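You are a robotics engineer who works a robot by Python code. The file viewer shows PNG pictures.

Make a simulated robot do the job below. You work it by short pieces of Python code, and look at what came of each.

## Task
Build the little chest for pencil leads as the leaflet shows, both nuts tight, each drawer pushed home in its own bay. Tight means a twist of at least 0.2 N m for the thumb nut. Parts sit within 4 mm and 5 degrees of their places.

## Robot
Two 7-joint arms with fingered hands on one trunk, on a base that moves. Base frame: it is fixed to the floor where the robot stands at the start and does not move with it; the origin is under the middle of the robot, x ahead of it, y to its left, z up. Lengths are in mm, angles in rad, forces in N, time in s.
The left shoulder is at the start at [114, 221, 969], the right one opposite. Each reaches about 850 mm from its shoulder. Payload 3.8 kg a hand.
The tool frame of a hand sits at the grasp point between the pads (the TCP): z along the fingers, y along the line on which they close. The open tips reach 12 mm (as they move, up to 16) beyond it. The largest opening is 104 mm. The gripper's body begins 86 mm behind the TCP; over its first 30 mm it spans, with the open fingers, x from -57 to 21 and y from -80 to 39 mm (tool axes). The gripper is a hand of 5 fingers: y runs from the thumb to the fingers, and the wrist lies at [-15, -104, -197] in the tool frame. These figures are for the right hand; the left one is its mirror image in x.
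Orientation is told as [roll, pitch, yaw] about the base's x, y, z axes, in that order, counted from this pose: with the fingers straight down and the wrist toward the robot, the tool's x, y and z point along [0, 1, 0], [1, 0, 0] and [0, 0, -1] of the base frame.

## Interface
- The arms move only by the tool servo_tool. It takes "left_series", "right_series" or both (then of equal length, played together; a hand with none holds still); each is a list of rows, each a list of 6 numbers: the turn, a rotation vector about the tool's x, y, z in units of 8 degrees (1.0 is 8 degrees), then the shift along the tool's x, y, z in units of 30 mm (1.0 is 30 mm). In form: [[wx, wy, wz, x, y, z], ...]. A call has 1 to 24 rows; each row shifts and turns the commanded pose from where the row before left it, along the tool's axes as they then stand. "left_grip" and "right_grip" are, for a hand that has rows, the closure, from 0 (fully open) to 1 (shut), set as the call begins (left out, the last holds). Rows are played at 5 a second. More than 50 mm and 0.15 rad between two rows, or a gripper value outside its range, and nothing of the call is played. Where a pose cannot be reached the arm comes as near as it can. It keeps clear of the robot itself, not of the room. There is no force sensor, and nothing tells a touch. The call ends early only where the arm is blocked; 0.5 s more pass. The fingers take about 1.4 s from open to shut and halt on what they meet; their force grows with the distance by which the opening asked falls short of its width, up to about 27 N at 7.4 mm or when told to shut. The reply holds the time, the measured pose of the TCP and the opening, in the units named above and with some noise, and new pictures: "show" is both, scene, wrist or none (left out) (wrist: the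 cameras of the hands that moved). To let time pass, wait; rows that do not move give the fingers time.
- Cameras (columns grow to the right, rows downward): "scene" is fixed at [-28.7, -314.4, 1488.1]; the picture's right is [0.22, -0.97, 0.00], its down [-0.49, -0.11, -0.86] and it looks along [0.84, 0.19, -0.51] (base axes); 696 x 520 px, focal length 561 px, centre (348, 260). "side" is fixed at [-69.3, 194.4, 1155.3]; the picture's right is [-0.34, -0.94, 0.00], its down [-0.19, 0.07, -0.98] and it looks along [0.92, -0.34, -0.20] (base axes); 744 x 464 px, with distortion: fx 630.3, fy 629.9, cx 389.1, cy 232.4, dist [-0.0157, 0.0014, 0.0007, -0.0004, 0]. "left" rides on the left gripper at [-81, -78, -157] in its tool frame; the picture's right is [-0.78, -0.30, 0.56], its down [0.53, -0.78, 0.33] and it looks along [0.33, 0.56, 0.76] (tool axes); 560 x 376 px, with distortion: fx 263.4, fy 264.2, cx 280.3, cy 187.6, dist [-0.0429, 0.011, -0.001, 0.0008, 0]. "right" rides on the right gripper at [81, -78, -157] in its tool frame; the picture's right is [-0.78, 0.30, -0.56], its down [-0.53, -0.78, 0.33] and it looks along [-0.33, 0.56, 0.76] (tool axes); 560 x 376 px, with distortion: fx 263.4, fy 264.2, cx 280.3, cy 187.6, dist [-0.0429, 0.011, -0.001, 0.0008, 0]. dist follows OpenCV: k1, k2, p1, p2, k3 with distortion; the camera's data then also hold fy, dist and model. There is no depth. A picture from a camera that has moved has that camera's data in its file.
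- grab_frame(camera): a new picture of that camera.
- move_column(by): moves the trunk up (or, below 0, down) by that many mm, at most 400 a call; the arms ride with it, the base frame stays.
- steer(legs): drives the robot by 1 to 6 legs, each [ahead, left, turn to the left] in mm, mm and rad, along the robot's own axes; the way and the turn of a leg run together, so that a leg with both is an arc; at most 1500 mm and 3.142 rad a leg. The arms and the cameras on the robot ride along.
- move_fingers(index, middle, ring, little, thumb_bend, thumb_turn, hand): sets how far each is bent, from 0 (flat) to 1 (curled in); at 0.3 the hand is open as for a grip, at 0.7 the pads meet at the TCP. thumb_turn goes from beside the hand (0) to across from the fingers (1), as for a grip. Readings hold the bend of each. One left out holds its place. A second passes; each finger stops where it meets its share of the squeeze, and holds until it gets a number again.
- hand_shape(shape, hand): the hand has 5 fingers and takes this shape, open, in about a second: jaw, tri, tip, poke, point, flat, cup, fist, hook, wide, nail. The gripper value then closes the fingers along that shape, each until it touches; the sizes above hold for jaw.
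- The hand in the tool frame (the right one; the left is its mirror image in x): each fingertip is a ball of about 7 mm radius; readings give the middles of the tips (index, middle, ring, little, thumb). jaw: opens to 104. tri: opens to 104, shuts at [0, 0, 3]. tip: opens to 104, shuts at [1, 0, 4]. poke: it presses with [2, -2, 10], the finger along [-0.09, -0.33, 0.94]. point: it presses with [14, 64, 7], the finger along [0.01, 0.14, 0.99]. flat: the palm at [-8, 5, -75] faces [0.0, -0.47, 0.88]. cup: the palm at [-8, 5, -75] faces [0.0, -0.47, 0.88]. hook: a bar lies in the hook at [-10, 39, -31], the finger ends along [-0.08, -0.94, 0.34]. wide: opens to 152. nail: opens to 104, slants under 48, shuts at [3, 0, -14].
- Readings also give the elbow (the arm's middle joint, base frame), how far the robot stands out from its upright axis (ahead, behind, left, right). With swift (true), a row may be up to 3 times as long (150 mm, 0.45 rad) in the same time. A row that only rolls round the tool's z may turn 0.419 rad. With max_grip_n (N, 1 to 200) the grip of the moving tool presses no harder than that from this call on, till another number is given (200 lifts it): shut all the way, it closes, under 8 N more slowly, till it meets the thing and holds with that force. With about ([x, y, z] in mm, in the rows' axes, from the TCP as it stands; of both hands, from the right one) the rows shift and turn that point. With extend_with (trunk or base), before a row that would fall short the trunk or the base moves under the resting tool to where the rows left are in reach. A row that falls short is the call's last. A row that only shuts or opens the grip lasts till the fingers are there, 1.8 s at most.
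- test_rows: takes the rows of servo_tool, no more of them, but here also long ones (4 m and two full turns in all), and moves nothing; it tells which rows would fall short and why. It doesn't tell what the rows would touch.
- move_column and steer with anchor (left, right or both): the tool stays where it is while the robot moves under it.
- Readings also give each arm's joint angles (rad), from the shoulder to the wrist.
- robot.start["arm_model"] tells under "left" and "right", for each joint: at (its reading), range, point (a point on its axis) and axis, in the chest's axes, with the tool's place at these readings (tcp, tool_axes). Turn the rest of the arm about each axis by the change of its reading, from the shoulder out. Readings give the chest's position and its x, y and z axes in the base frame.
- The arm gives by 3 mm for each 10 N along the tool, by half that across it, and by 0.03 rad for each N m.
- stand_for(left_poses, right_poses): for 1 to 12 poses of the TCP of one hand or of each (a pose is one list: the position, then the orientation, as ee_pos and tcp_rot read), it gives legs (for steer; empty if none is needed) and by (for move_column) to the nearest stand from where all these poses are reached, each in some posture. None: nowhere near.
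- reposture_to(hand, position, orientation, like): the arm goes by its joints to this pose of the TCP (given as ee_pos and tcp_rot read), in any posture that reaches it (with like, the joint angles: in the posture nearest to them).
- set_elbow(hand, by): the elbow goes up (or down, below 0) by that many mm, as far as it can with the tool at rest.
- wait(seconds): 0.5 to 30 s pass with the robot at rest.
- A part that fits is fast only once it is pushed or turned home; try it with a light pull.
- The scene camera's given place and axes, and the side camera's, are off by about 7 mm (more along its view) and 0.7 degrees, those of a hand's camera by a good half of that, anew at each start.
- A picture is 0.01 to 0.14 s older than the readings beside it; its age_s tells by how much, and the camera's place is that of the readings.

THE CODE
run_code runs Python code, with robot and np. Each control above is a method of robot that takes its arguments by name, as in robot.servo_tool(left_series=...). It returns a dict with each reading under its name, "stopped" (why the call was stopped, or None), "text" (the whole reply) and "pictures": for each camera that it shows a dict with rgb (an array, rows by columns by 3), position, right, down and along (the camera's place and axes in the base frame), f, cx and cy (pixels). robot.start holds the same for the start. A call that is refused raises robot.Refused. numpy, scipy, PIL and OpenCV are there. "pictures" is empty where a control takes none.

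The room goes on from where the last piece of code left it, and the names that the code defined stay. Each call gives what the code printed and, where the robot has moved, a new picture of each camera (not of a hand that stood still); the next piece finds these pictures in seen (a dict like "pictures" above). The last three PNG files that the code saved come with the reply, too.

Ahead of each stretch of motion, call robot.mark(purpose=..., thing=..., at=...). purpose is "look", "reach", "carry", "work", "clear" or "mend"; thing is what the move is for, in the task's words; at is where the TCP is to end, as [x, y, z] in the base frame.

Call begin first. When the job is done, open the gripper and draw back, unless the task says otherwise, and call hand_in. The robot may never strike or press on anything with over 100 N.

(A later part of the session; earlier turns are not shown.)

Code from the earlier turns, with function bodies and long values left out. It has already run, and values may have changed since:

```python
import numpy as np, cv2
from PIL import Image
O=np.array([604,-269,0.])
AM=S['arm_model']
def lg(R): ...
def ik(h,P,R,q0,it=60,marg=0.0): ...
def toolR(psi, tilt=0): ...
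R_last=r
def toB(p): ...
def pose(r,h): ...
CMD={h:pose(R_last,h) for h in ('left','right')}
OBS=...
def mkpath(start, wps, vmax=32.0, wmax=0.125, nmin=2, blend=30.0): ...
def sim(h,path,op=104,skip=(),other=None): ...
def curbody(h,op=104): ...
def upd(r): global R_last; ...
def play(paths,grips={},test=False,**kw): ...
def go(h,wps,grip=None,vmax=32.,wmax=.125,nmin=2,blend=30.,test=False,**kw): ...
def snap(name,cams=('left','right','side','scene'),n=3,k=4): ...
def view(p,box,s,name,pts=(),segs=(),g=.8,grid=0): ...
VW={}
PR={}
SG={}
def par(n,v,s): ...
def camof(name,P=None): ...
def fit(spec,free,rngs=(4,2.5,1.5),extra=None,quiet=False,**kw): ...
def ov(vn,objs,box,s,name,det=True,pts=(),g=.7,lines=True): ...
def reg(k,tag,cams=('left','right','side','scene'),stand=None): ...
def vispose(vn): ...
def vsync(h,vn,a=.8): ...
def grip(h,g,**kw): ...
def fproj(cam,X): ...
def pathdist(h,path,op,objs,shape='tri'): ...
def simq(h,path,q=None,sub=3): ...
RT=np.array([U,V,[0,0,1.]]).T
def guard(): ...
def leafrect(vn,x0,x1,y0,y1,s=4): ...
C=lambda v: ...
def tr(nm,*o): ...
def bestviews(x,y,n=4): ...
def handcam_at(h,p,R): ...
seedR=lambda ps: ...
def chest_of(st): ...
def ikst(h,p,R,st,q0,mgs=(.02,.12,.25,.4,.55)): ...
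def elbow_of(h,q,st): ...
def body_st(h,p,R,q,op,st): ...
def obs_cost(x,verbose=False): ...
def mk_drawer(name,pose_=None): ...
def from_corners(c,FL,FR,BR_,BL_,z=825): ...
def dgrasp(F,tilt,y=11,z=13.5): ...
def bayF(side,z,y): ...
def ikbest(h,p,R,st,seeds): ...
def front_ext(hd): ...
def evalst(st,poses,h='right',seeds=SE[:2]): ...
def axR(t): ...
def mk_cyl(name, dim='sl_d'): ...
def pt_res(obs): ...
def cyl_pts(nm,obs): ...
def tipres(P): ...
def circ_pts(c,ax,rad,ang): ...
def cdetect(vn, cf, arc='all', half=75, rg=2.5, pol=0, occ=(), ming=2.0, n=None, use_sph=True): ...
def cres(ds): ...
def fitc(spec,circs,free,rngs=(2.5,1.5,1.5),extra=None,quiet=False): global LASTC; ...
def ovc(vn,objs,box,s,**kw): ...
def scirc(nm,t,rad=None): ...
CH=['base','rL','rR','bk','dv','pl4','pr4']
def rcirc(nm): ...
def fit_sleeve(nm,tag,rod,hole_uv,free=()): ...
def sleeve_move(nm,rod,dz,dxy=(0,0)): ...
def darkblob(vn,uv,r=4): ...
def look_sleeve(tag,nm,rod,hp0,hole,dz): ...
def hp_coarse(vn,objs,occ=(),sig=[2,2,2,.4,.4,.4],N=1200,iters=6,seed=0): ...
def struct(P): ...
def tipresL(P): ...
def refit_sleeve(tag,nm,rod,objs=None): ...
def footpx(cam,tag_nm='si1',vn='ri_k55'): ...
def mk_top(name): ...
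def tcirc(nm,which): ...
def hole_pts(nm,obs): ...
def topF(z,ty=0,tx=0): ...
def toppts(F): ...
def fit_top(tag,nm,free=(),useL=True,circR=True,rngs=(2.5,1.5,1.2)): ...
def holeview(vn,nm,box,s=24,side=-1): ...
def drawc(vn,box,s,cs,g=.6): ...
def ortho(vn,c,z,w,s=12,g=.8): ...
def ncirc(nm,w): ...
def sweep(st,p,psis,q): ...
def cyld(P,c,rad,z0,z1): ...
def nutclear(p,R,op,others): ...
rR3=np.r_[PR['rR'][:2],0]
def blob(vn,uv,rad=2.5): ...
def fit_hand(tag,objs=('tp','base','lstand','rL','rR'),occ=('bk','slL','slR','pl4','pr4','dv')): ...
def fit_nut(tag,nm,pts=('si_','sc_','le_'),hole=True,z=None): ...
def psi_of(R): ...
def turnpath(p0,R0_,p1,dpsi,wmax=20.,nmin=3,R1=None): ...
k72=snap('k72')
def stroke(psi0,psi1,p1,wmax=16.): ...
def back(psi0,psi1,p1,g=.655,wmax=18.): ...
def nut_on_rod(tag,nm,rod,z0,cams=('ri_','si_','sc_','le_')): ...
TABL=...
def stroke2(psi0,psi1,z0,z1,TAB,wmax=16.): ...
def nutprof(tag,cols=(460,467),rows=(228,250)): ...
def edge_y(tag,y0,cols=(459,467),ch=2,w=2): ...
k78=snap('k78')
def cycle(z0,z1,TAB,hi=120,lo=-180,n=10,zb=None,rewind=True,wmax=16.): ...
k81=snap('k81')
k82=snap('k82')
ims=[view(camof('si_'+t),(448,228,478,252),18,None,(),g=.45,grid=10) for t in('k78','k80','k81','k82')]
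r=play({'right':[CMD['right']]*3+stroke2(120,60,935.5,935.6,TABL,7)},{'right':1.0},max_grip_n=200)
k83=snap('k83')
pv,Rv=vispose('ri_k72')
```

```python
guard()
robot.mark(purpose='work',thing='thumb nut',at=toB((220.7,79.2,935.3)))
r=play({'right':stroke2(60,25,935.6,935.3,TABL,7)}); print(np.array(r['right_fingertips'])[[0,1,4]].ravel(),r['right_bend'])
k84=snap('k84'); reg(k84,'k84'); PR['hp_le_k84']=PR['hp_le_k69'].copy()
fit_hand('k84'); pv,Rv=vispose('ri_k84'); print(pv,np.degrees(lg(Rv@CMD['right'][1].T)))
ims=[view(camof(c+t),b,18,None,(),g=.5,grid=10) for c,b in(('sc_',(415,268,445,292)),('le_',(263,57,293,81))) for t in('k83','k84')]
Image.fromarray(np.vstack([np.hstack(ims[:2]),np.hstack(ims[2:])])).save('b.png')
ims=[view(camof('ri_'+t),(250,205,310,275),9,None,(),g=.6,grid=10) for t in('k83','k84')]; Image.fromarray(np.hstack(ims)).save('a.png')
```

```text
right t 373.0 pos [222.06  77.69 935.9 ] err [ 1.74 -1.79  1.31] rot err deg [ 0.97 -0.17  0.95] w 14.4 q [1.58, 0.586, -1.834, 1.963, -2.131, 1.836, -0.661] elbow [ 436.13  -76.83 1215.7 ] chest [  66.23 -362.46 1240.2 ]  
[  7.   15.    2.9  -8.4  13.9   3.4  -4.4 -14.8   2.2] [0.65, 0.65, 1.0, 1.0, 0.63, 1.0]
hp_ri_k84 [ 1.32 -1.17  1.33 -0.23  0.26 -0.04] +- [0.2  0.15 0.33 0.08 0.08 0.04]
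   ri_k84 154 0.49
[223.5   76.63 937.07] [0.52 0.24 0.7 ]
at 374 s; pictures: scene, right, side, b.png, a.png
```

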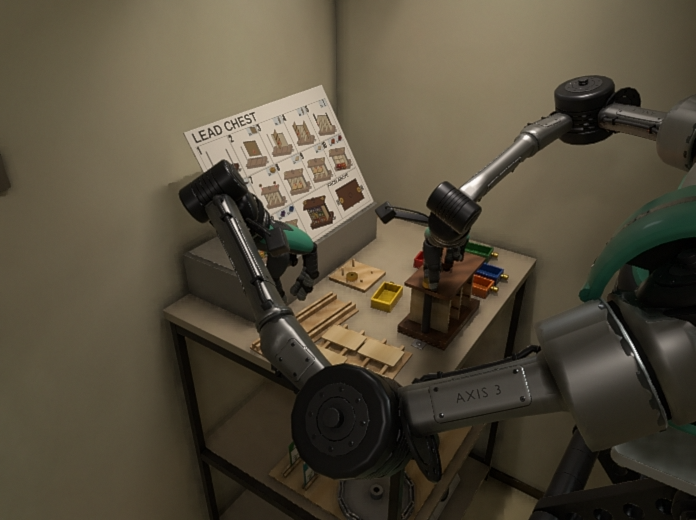

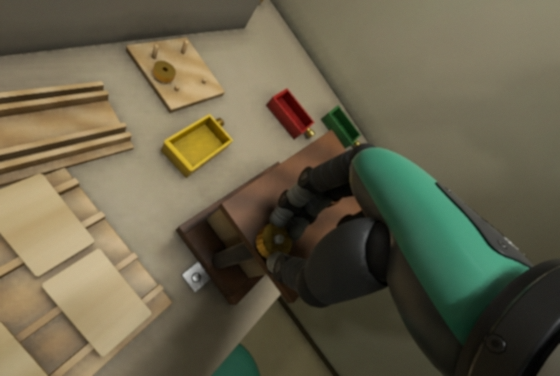

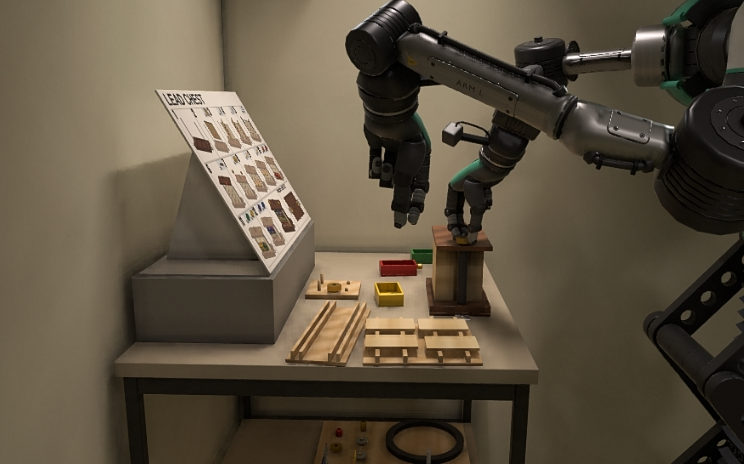

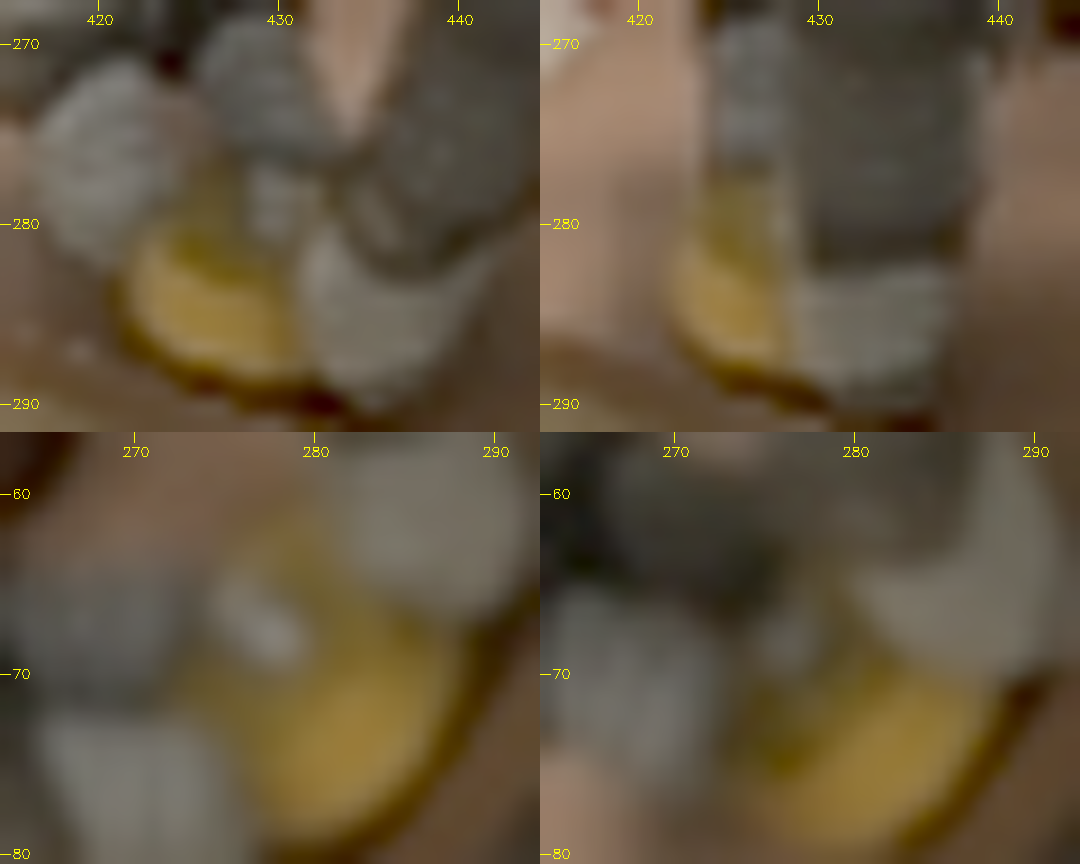

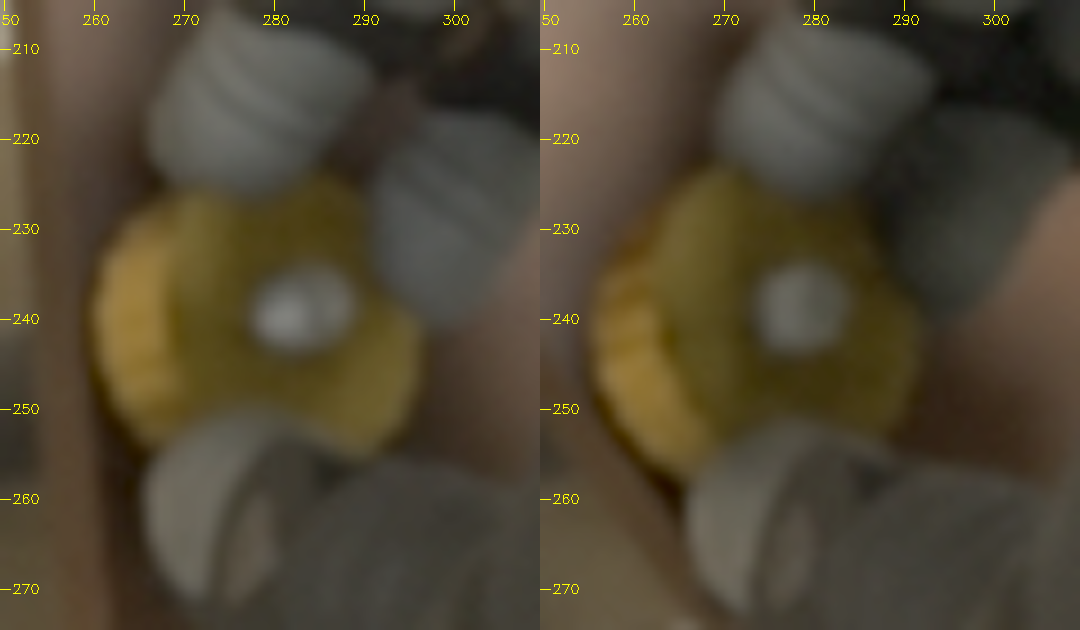

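```python
guard()
robot.mark(purpose='clear',thing='thumb nut',at=toB(CMD['right'][0]+[0,0,40]))
grip('right',.66)
k85=snap('k85'); reg(k85,'k85'); PR['hp_le_k85']=PR['hp_le_k69'].copy()
fit_hand('k85'); pv,Rv=vispose('ri_k85'); print(pv,np.degrees(lg(Rv@CMD['right'][1].T)),np.degrees(lg(k85['pose']['right'][1]@CMD['right'][1].T)),np.degrees(lg(k84['pose']['right'][1]@CMD['right'][1].T)))
print('start in table',RT.T@(np.zeros(3)-O), OBS)
def track(st,p,psis,q,h='right'):
    cc,Rs=chest_of(st); out=[]; m=AM[h]
    for ps in psis:
        q,e=ik(h,Rs.T@(np.array(p)-cc),Rs.T@toolR(ps),q,marg=.02); out.append((ps,e,float(min(np.r_[q-m['lo'],m['hi']-q])),elbow_of(h,q,st)[0]))
        if e>2e-3: break
    return out,q
qh=np.array(k78['r']['right_joint angles'])
for st in [(66,-353,88,1238),(66,-353,88,1320),(66,-353,88,1380),(-75,-353,88,1238),(-80,-400,88,1200),(-80,-450,88,1160),(-80,-450,88,1200),(-80,-450,88,1238),(-40,-450,88,1200),(0,-450,88,1200)]:
    cc,Rs=chest_of(st); q,e=ik('right',Rs.T@(rR3+[0,0,936]-cc),Rs.T@toolR(100),qh,it=200,marg=.1)
    a,_=track(st,rR3+[0,0,936],range(100,170,4),q); b,_=track(st,rR3+[0,0,936],range(100,-230,-4),q)
    ok=[x for x in a+b if x[1]<2e-3]; print(st,'range',min(x[0] for x in ok),max(x[0] for x in ok),'elbow u',round(max(x[3] for x in ok)),'at-limit',[x[0] for x in ok if x[2]<.03][::3])
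```

```text
grip 36.3 [  9.3  23.6   3.9  -8.   25.7   4.    0.4 -25.8   2.5] 
hp_ri_k85 [-0.12 -0.29  0.45 -0.24  0.29 -0.1 ] +- [0.22 0.16 0.37 0.09 0.08 0.04]
   ri_k85 151 0.5
[222.66  79.37 937.05] [0.53 0.4  0.33] [0.77 0.11 0.43] [ 0.75 -0.02  0.74]
start in table [-659.96   40.44    0.  ] {'table': ((0, -8, 760), (630, 576, 801.0)), 'stand': ((76, 366, 801.0), (514, 570, 900)), 'rwall': ((655, -2000, 0), (900, 900, 3000)), 'bwall': ((-2000, 585, 0), (900, 900, 3000)), 'lamp': ((570, 270, 1450), (660, 520, 1570)), 'rack': ((5, 232, 801.0), (236, 340, 820)), 'rodL': ((215, 75, 801.0), (223, 83, 940)), 'rodR': ((355, 73, 801.0), (363, 81, 940)), 'chest': ((208, 31, 801.0), (376, 126, 944))}
(66, -353, 88, 1238) range -228 116 elbow u 576 at-limit []
(66, -353, 88, 1320) range -228 120 elbow u 563 at-limit [120]
(66, -353, 88, 1380) range -228 116 elbow u 546 at-limit []
Traceback (most recent call last):
  File "code193", line 17, in <module>
    ok=[x for x in a+b if x[1]<2e-3]; print(st,'range',min(x[0] for x in ok),max(x[0] for x in ok),'elbow u',round(max(x[3] for x in ok)),'at-limit',[x[0] for x in ok if x[2]<.03][::3])
                                                       ~~~^^^^^^^^^^^^^^^^^^
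ValueError: min() iterable argument is empty
at 378 s; pictures: scene, right, side
```

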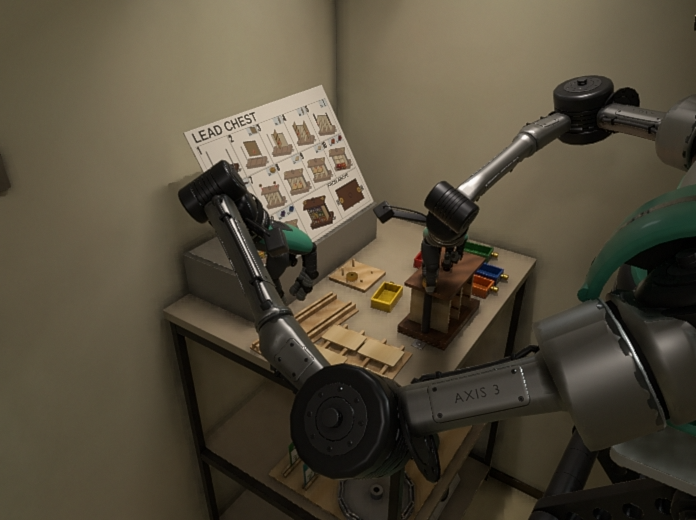

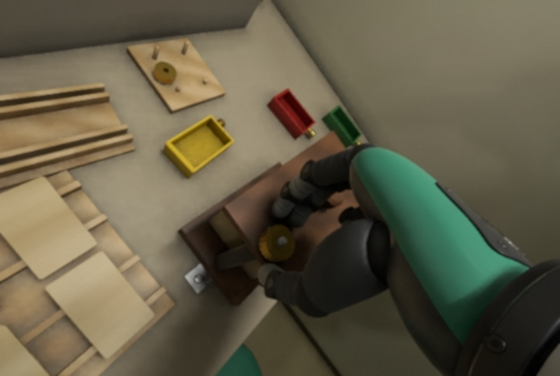

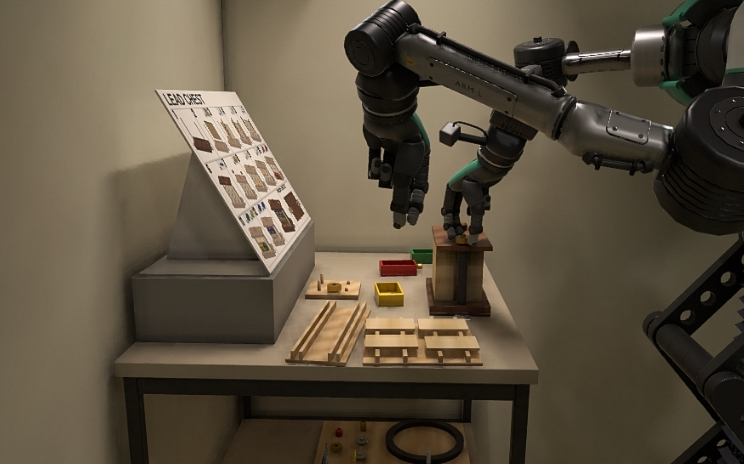

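```python
guard()
qn=np.array(R_last['right_joint angles'])
for st in [(66,-353,88,1238),(66,-353,88,1320),(0,-353,88,1238),(-75,-353,88,1238),(-80,-400,88,1200),(-80,-450,88,1160),(-80,-450,88,1200),(-80,-450,88,1238),(-40,-450,88,1200),(0,-450,88,1200),(0,-450,88,1160)]:
    cc,Rs=chest_of(st); q=qn.copy(); p0=np.array([221,79,936.])+[st[0]-66,st[1]+353,st[3]-1238]
    for t in np.linspace(0,1,20): q,e=ik('right',Rs.T@(p0*(1-t)+(rR3+[0,0,936])*t-cc),Rs.T@toolR(25),q,marg=.02)
    a,_=track(st,rR3+[0,0,936],range(25,170,4),q); b,_=track(st,rR3+[0,0,936],range(25,-230,-4),q)
    ok=sorted([x for x in a+b if x[1]<2e-3])
    if ok: print(st,'range',ok[0][0],ok[-1][0],'elbow/marg',' '.join('%d:%d/%.2f'%(x[0],x[3],x[2]) for x in ok if (x[0]-25)%28==0))
    else: print(st,'none')
```

```text
(66, -353, 88, 1238) range -227 117 elbow/marg -227:575/0.22 -199:566/0.76 -171:546/0.71 -143:519/0.40 -115:492/0.18 -87:475/0.06 -59:471/0.02 -31:482/0.03 -3:501/0.14 25:527/0.34 25:527/0.34 53:554/0.32 81:571/0.30 109:576/0.36
(66, -353, 88, 1320) range -227 121 elbow/marg -227:562/0.30 -199:549/0.95 -171:523/0.74 -143:489/0.43 -115:457/0.23 -87:441/0.14 -59:442/0.13 -31:456/0.19 -3:478/0.31 25:505/0.50 25:505/0.50 53:533/0.32 81:554/0.25 109:559/0.20
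(0, -353, 88, 1238) range -227 105 elbow/marg -227:512/0.51 -199:504/0.91 -171:485/0.60 -143:460/0.31 -115:438/0.12 -87:427/0.03 -59:430/0.02 -31:443/0.09 -3:464/0.22 25:487/0.44 25:487/0.44 53:505/0.36 81:513/0.38
(-75, -353, 88, 1238) range -227 97 elbow/marg -227:438/0.81 -199:429/0.81 -171:409/0.47 -143:383/0.20 -115:365/0.06 -87:362/0.03 -59:373/0.06 -31:390/0.16 -3:410/0.32 25:428/0.53 25:428/0.53 53:438/0.47 81:440/0.52
(-80, -400, 88, 1200) range -227 93 elbow/marg -227:428/0.62 -199:413/0.66 -171:382/0.41 -143:341/0.14 -115:315/0.02 -87:321/0.02 -59:344/0.02 -31:369/0.10 -3:394/0.28 25:416/0.53 25:416/0.53 53:429/0.58 81:434/0.51
(-80, -450, 88, 1160) range -67 93 elbow/marg -59:306/0.02 -31:347/0.04 -3:379/0.22 25:406/0.48 25:406/0.48 53:423/0.70 81:429/0.45
(-80, -450, 88, 1200) range -59 93 elbow/marg -59:283/0.02 -31:331/0.14 -3:367/0.32 25:397/0.58 25:397/0.58 53:416/0.66 81:424/0.49
(-80, -450, 88, 1238) range -59 93 elbow/marg -59:241/0.10 -31:315/0.22 -3:356/0.41 25:388/0.64 25:388/0.64 53:409/0.62 81:419/0.53
(-40, -450, 88, 1200) range -63 97 elbow/marg -59:320/0.02 -31:362/0.09 -3:396/0.27 25:428/0.52 25:428/0.52 53:450/0.63 81:461/0.63
(0, -450, 88, 1200) range -71 105 elbow/marg -59:351/0.02 -31:389/0.05 -3:423/0.22 25:455/0.46 25:455/0.46 53:482/0.61 81:496/0.67
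(0, -450, 88, 1160) range -87 105 elbow/marg -87:342/0.02 -59:367/0.02 -31:402/0.02 -3:435/0.13 25:465/0.36 25:465/0.36 53:490/0.59 81:503/0.60
at 378 s; pictures: none, as the robot has not moved
```

```python
guard()
pn=np.r_[PR['n1'][:2],0]; p,R=CMD['right']; off=np.array([-3.3,.5,-1.3])
path=mkpath(CMD['right'],[(p+[0,0,45],R),(pn+[-15,-70,970],toolR(29)),(pn+off+[0,0,900],toolR(31)),(pn+off+[0,0,848],toolR(31))],blend=22)
print(len(path),sim('right',path[3:]+[(pn+[0,0,824],toolR(31))],34,other=curbody('left'))); print(pathdist('right',path,36,['tp']))
t=play({'right':path+[(pn+[0,0,822],toolR(31))]},test=True)
if 'every row' in t['text']:
    robot.mark(purpose='reach',thing='thumb nut',at=toB(pn+[0,0,824]))
    r=play({'right':path})
    k86=snap('k86'); reg(k86,'k86'); print(k86['tips']['right'][[0,1,4]])
    fitc({'ri_k86':(['lstand'],[])},[('ri_k86',ncirc('n1','H'),dict(pol=1,ming=1.)),('ri_k86',ncirc('n1','T'),dict(arc='far',half=85,ming=1.))],['hp_ri_k86'],rngs=(3,2,1.5)); print(vispose('ri_k86')[0])
    cam=camof('ri_k86'); c=fproj(cam,PR['n1'][:3]); box=(int(c[0]-70),int(c[1]-60),int(c[0]+70),int(c[1]+60))
    Image.fromarray(drawc('ri_k86',box,7,[(*ncirc('n1',k_)(PR),(0,255,255)) for k_ in 'TH'],g=.6)).save('a.png')
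```

```text
14 ({'table': 12, 'stand': 27, 'rack': 41, 'rodL': 41, 'chest': 21, 'leaflet': 31}, np.float64(0.0), array([ 1.35,  0.16, -1.85,  0.59, -2.17,  1.17, -1.41]))
{'tp': (15.4, 0), 'chest': (-7.0, 0), 'stand': (29.0, 12), 'leaflet': (32.1, 11), 'table': (34.7, 13)}
every row is in reach
right fingertips at the last pose, as now bent (base frame): [[1019.0, -79.0, 822.0], [1023.0, -95.0, 822.0], [994.0, -119.0, 882.0], [995.0, -130.0, 888.0], [971.0, -97.0, 823.0]]
right t 380.7 pos [301.83 302.35 850.9 ] err [-0.79  0.42  4.2 ] rot err deg [ 0.67  0.33 -0.07] w 36.3 q [1.449, 0.22, -1.95, 0.754, -2.082, 1.203, -1.346] elbow [ 335.95  -50.76 1172.3 ] chest [  65.12 -362.34 1240.  ]  
[[  9.3  23.6   3.9]
 [ -8.   25.7   4. ]
 [  0.4 -25.8   2.5]]
hp_ri_k86 [ 1.41 -0.26  0.97 -0.   -0.02 -0.  ] +- [0.47 0.21 0.71 0.14 0.15 0.08]
   ri_k86 23 0.37
circles [('ri_k86', 14, 0.25), ('ri_k86', 30, 0.18)]
[303.33 301.84 851.64]
at 382 s; pictures: scene, right, side, a.png
```

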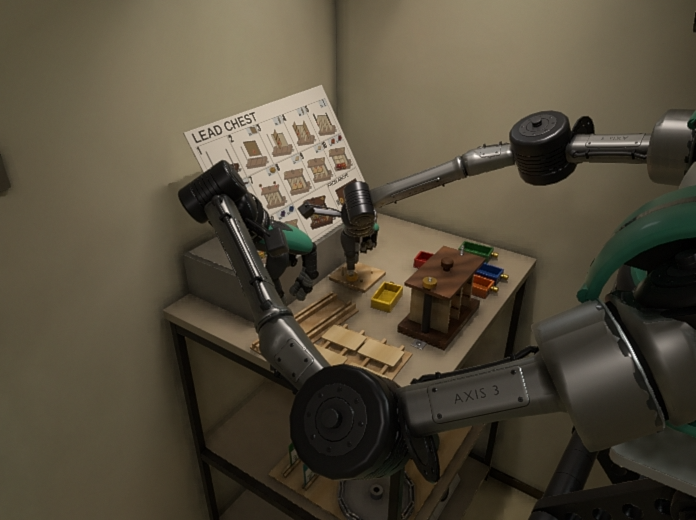

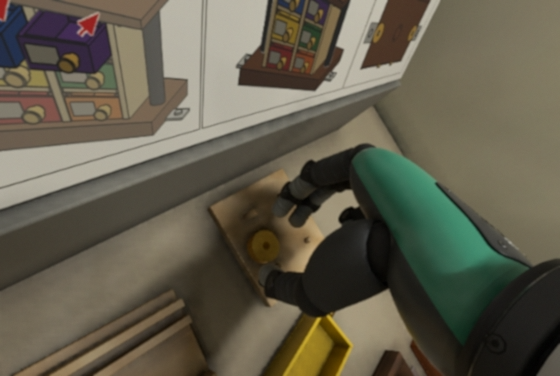

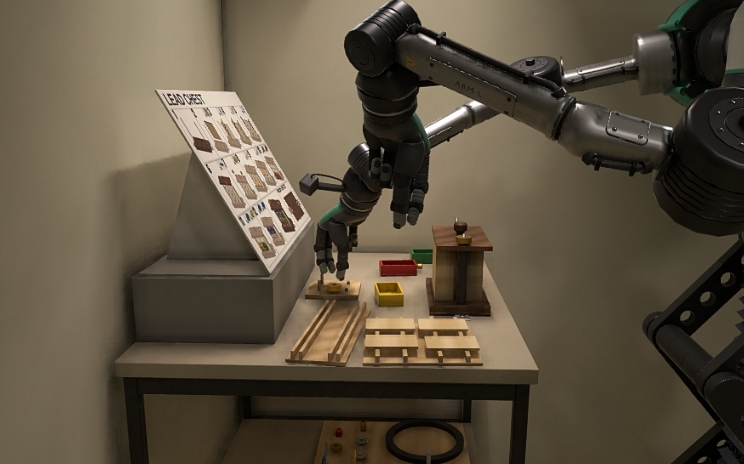

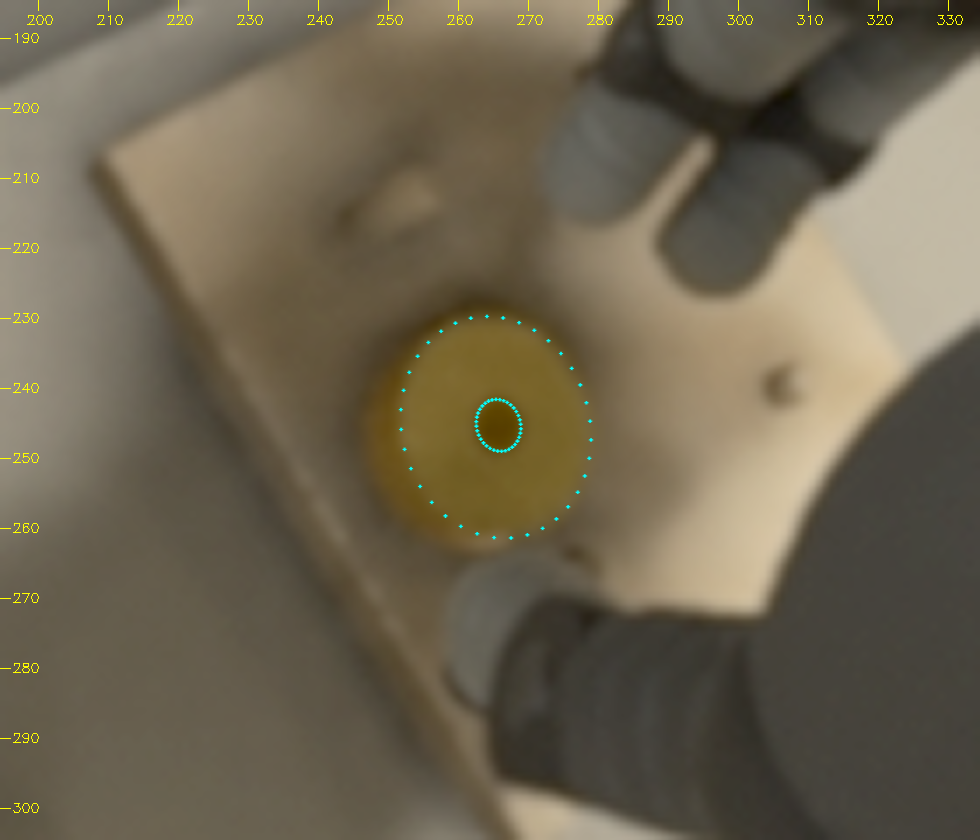

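```python
guard()
vsync('right','ri_k86',.85); print(CMD['right'][0])
path=mkpath(CMD['right'],[(pn+[0,0,840],toolR(31)),(pn+[0,0,823.8],toolR(31))],vmax=9,blend=4)
t=play({'right':path},test=True)
if 'every row' in t['text']:
    r=play({'right':path})
    k87=snap('k87',cams=('right','side')); reg(k87,'k87')
    Image.fromarray(drawc('ri_k87',(215,185,335,295),8,[(*ncirc('n1',k_)(PR),(0,255,255)) for k_ in 'TH'],g=.6)).save('a.png')
    Image.fromarray(view(camof('si_k87'),(305,250,365,300),14,None,(),g=.7,grid=10)).save('b.png')
```

```text
[303.23 301.86 850.9 ]
every row is in reach
right fingertips at the last pose, as now bent (base frame): [[1018.0, -79.0, 820.0], [1022.0, -95.0, 820.0], [994.0, -118.0, 880.0], [995.0, -129.0, 886.0], [971.0, -97.0, 821.0]]
right t 383.7 pos [305.29 302.79 822.9 ] err [-0.63  1.36 -0.9 ] rot err deg [ 0.21 -0.01  0.56] w 36.3 q [1.382, 0.162, -1.955, 0.621, -2.082, 1.143, -1.388] elbow [ 320.49  -49.39 1153.6 ] chest [  65.12 -362.34 1240.  ]
at 385 s; pictures: scene, right, side, a.png, b.png
```

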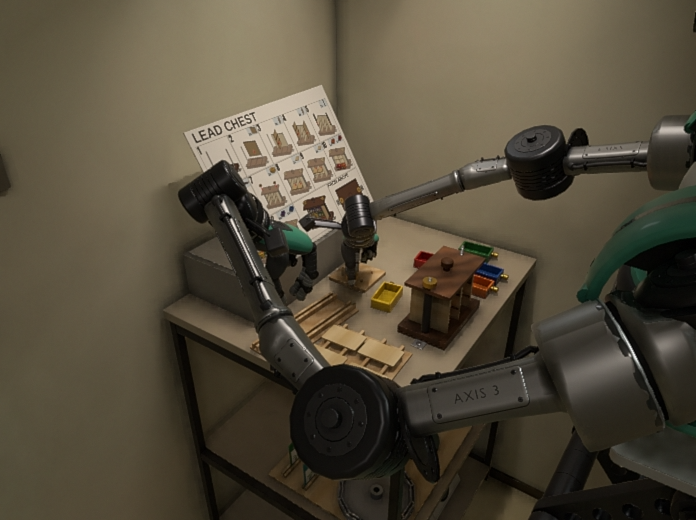

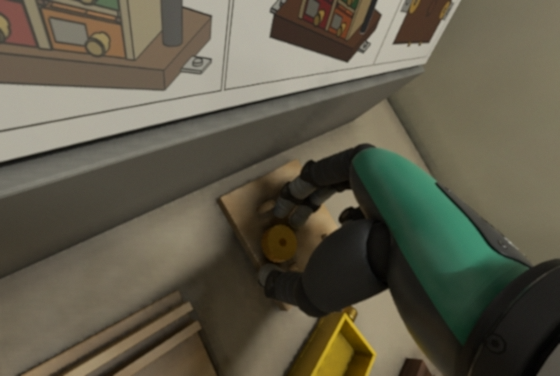

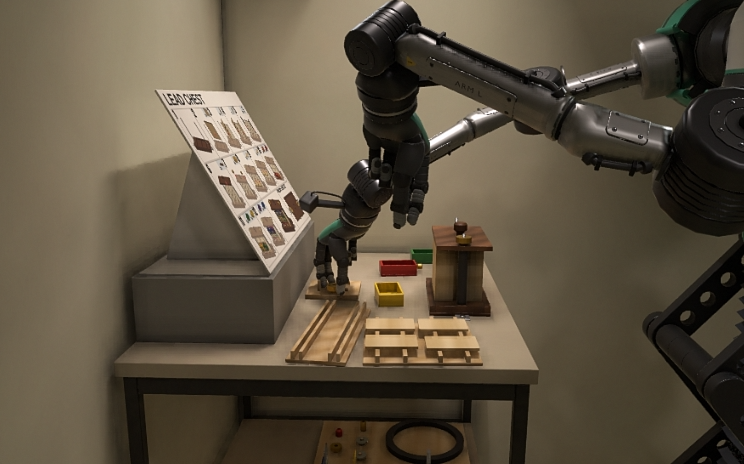

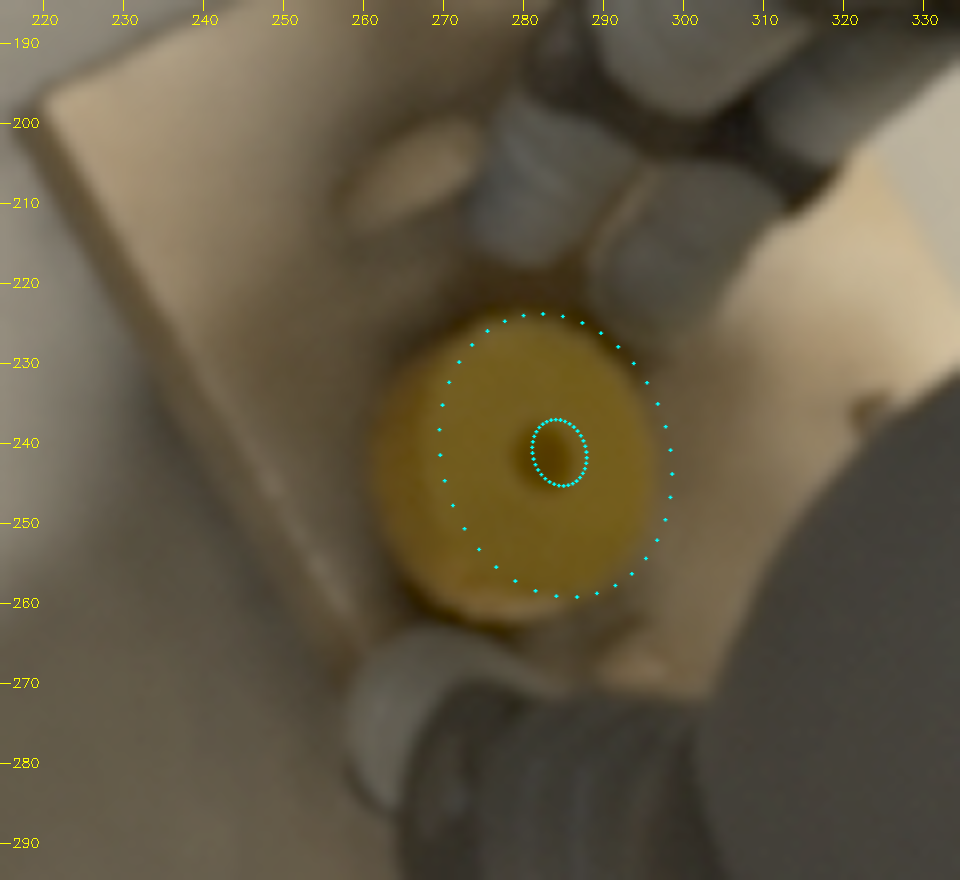

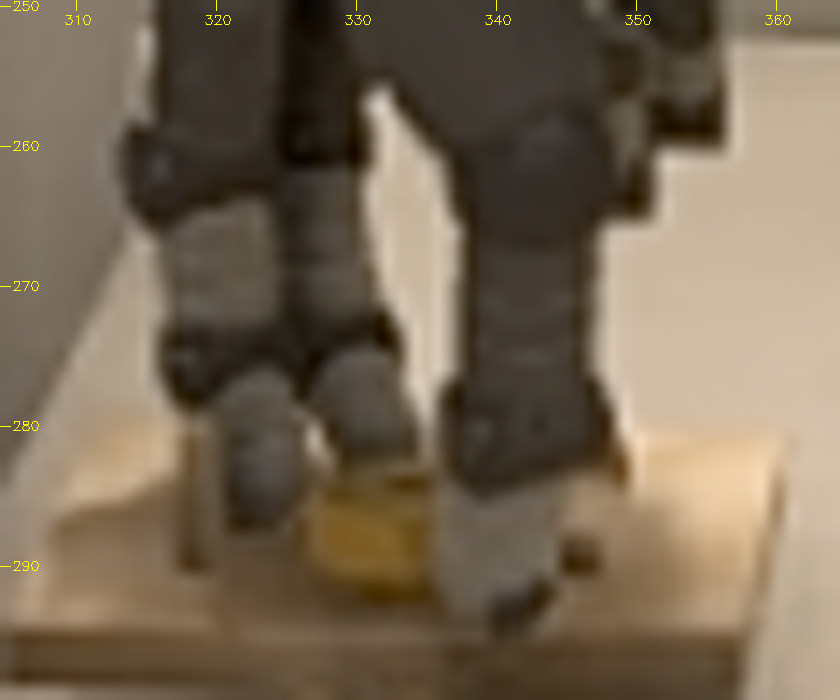

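```python
guard()
r=grip('right',1.0,max_grip_n=10)
if 15<r['right_gripper_width']<24:
    robot.mark(purpose='carry',thing='thumb nut',at=toB(rR3+[0,0,945]))
    go('right',[(pn+[0,0,855],toolR(31)),(pn+[15,-50,895],toolR(45))],blend=12,vmax=20)
    r=robot.move_column(by=90); upd(r); print(r['stopped'],r['chest position'])
    for h in('left','right'):
        CMD[h]=(CMD[h][0]+[0,0,90],CMD[h][1]); print(h,pose(r,h)[0]-CMD[h][0],np.degrees(lg(pose(r,h)[1]@CMD[h][1].T)))
    path=mkpath(CMD['right'],[(rR3+[0,30,995],toolR(92)),(rR3+[0,0,966],toolR(100))],blend=20)
    print(len(path),sim('right',path,26,other=curbody('left'))); play({'right':path},test=True); print(r['right_gripper_width'])
```

```text
grip 17.7 [  8.2  14.    4.3  -7.6  15.1   4.    1.5 -18.7   2.9] 
right t 389.1 pos [320.67 253.67 896.6 ] err [-0.25  2.24  1.6 ] rot err deg [ 0.16 -0.16  0.31] w 19.0 q [1.628, 0.572, -2.002, 1.363, -2.18, 1.204, -1.353] elbow [ 435.06  -75.41 1226.3 ] chest [  65.28 -362.49 1240.  ]  
None [533.1, -643.1, 1331.4]
left [-0.09 -2.35  0.4 ] [0.08 0.16 0.66]
right [-2.08  1.13 -1.7 ] [ 0.08 -0.08  0.31]
10 ({'rwall': 16, 'rodR': 20, 'chest': 11}, np.float64(0.0), array([ 1.57,  1.32, -2.08,  2.03, -2.4 ,  0.62, -2.2 ]))
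every row is in reach
right fingertips at the last pose, as now bent (base frame): [[966.0, -307.0, 963.0], [984.0, -309.0, 962.0], [996.0, -331.0, 1031.0], [1007.0, -334.0, 1037.0], [969.0, -340.0, 963.0]]
18.3
at 391 s; pictures: scene, right, left, side
```

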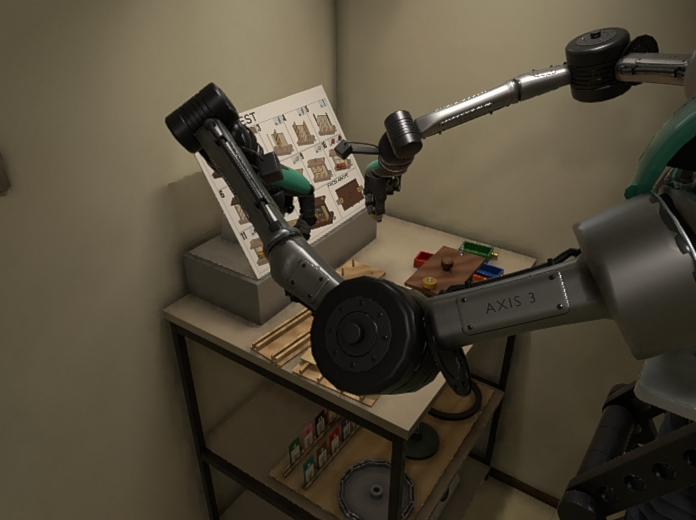

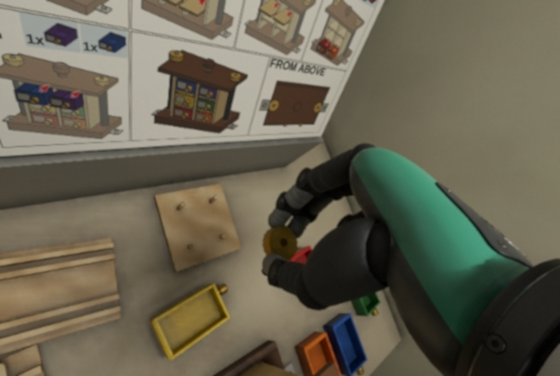

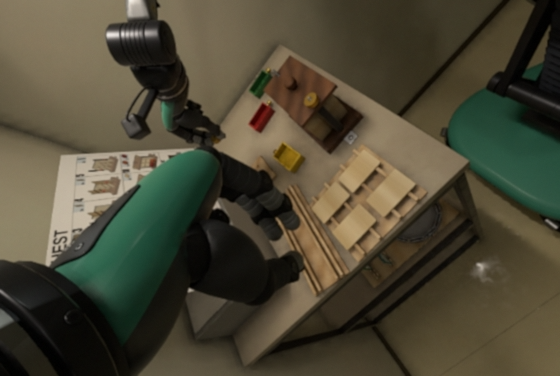

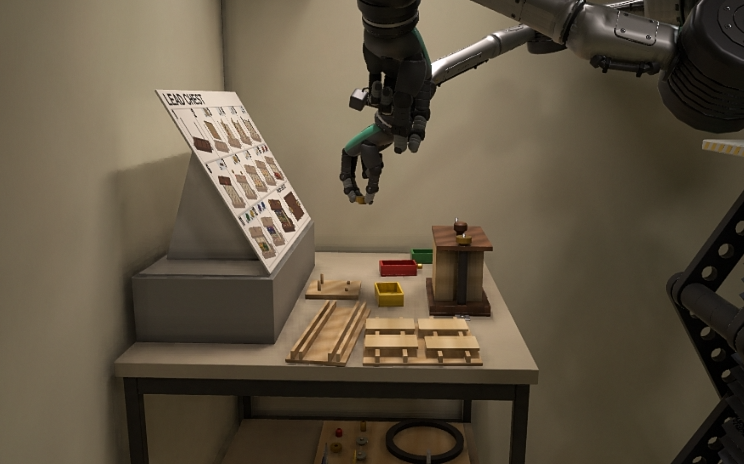

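```python
guard()
k88=snap('k88'); reg(k88,'k88')
path=mkpath(CMD['right'],[(rR3+[0,30,995],toolR(88)),(rR3+[0,0,966],toolR(95))],blend=20)
robot.mark(purpose='carry',thing='thumb nut',at=toB(rR3+[0,0,945]))
r=play({'right':path})
k89=snap('k89'); reg(k89,'k89'); print(k89['tips']['right'][[0,1,4]])
hp_coarse('ri_k89',['tp','base','rR'],['bk','slL','slR','pl4','pr4','dv'])
par('tp',PR['tp'],[1.,1.,.7,.5,.5,.7])
fit({'ri_k89':(['tp','base','lstand','rL','rR'],['bk','slL','slR','pl4','pr4','dv']),'si_k88':(['tp'],CH,{'tp':(4,)}),'le_k88':(['tp','base','slL','pl4','lstand'],['bk','dv'],{'tp':(4,)}),'sc_k86':(['tp'],CH,{'tp':(4,)})},['tp','hp_ri_k89','hp_le_k88'],rngs=(3,2,1.5))
fit_nut('k89','oa',pts=('sc_',))
ov('ri_k89',['tp','base','dv','pl4','pr4','rR','rL'],(100,130,400,376),4,'b.png')
```

```text
right t 394.5 pos [363.22  78.47 965.5 ] err [ 0.87  0.9  -0.5 ] rot err deg [ 0.43 -0.31  0.16] w 18.3 q [1.52, 1.318, -2.026, 2.054, -2.473, 0.695, -2.07] elbow [ 569.4  -260.81 1310.6 ] chest [  64.84 -375.58 1331.1 ]  
[[  7.6  13.9   4.1]
 [ -8.9  15.4   4.1]
 [ -0.1 -17.9   3.8]]
hp coarse [ 1.13  0.28  1.83 -0.39  0.21  0.18] 136.4 from 125.3
tp [290.92  77.36 921.89  -0.67  -0.18  -0.82] +- [0.17 0.15 0.14 0.19 0.1  0.12]
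hp_ri_k89 [-0.09  0.67  0.46 -0.68  0.05  0.08] +- [0.21 0.21 0.25 0.06 0.09 0.11]
hp_le_k88 [-0.33  0.43  1.3   0.04  0.    0.04] +- [0.67 0.64 0.7  0.1  0.09 0.1 ]
   ri_k89 291 0.44   si_k88 40 0.58   le_k88 128 0.58   sc_k86 48 0.39
oa [364.27  78.87 966.9   -6.01   2.1 ] +- [0.35 0.35 0.66 1.52 1.45]

circles [('ri_k89', 14, 0.66), ('ri_k89', 16, 0.58), ('ri_k89', 16, 0.36)]
blob res {'sc_k89': array([ 0.87, -0.19])}
in tool [-1.18 -0.74 -0.77] hand [363.03  79.5  966.13] nut-rod [1.92 1.3 ]
at 396 s; pictures: scene, right, side, a.png, b.png
```

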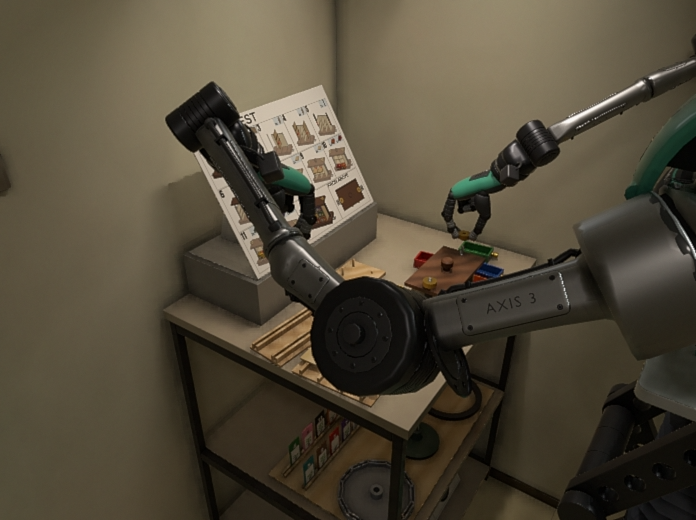

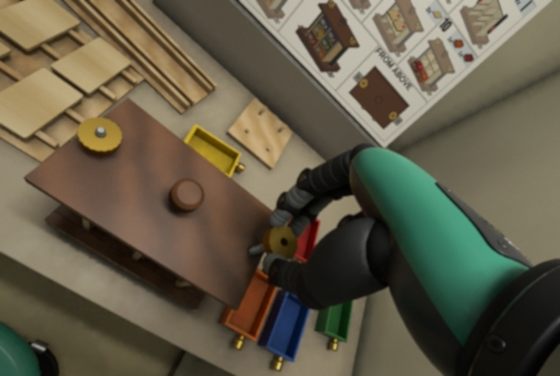

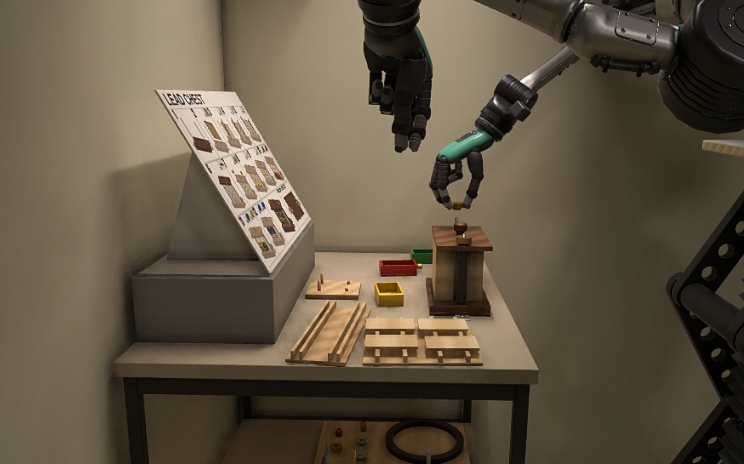

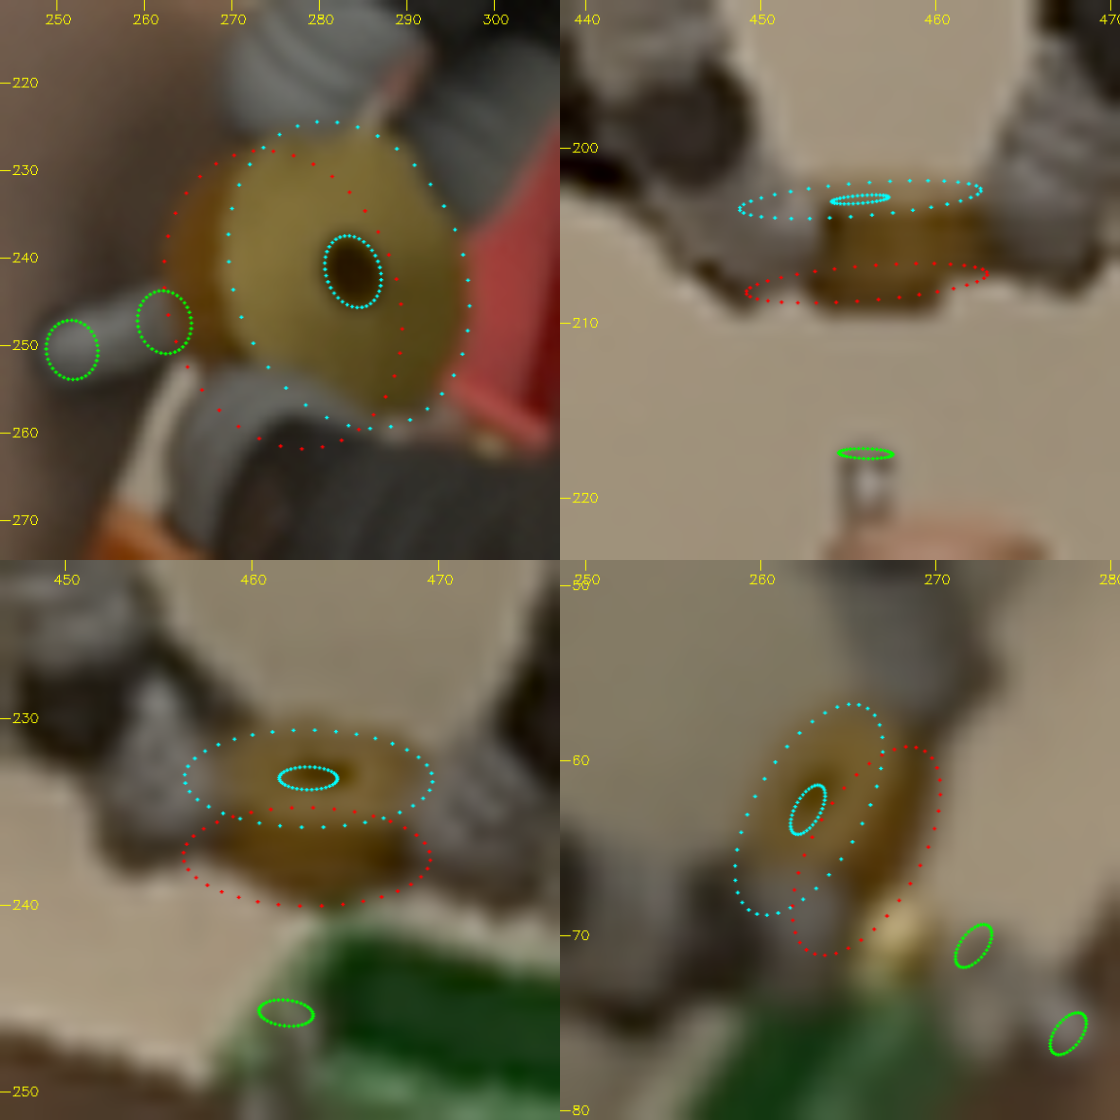

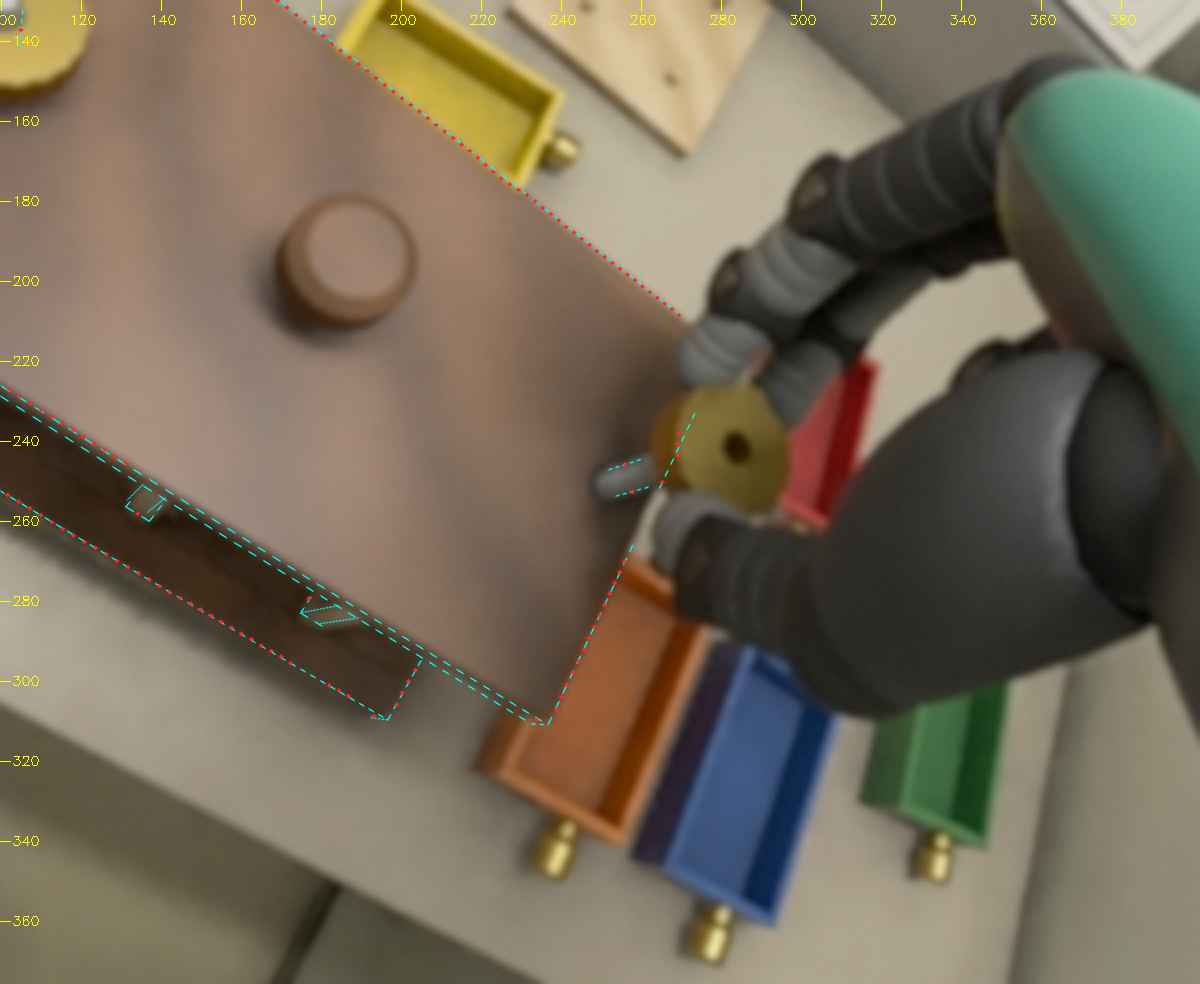

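```python
guard()
def collar_x(tag,y,x0,w=7):
    a=VW['si_'+tag]['pic']['rgb'].astype(float)[y,int(x0)-w:int(x0)+w+1].mean(1); bg=np.median(np.r_[a[:2],a[-2:]]); d=np.clip((bg-a)/(bg-np.sort(a)[3]),0,1); return float((d*np.arange(int(x0)-w,int(x0)+w+1)).sum()/d.sum()),float(d.sum())
print(collar_x('k89',208,456,6),collar_x('k89',209,456,6),collar_x('k89',219,456,4),collar_x('k89',218,456,4))
def refit_nut(tag,nm,xs,yb=None):
    SG[nm]=(np.r_[PR[nm][:3],0,0],np.array([2,2,1.5,2,2.]))
    cs=[('ri_'+tag,ncirc(nm,'T'),dict(ming=1.5,use_sph=False,arc='far',half=35)),('ri_'+tag,ncirc(nm,'H'),dict(pol=1,ming=1.,use_sph=False))]
    ob=blob('sc_'+tag,fproj(camof('sc_'+tag),PR[nm][:3]))
    def ex(P):
        b=P[nm][:3]-axR(P[nm][3:5])[:,2]*12; uv=fproj(camof('si_'+tag,P),b); e=[(uv[0]-xs)/.15]
        if yb: e.append((fproj(camof('si_'+tag,P),b-[7,0,0])[1]-yb)/.3)
        return np.r_[e,(fproj(camof('sc_'+tag,P),P[nm][:3])-ob)/.45]
    fitc({},cs,[nm],rngs=(1.5,),extra=ex); b=PR[nm][:3]-axR(PR[nm][3:5])[:,2]*12; pv,Rv=vispose('ri_'+tag); print('bottom-rod',b-np.r_[PR['rR'][:2],939.8],'res',ex(PR).round(1),'in tool',Rv.T@(PR[nm][:3]-pv)); return b
b=refit_nut('k89','oa',456.3,209.2)
```

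```text
(455.56229235880403, 8.788321167883211) (456.1443724219211, 7.713636363636362) (456.40000000000003, 4.761904761904763) (456.2096069868995, 4.872340425531916)
oa [363.62  78.13 967.82  -3.85   1.84] +- [0.27 0.25 0.41 1.2  1.28]

circles [('ri_k89', 14, 0.79), ('ri_k89', 16, 0.35)]
bottom-rod [ 0.89 -0.24 16.05] res [ 0.3  1.1 -1.4  0. ] in tool [-0.47 -1.43 -1.68]
at 396 s; pictures: none, as the robot has not moved
```

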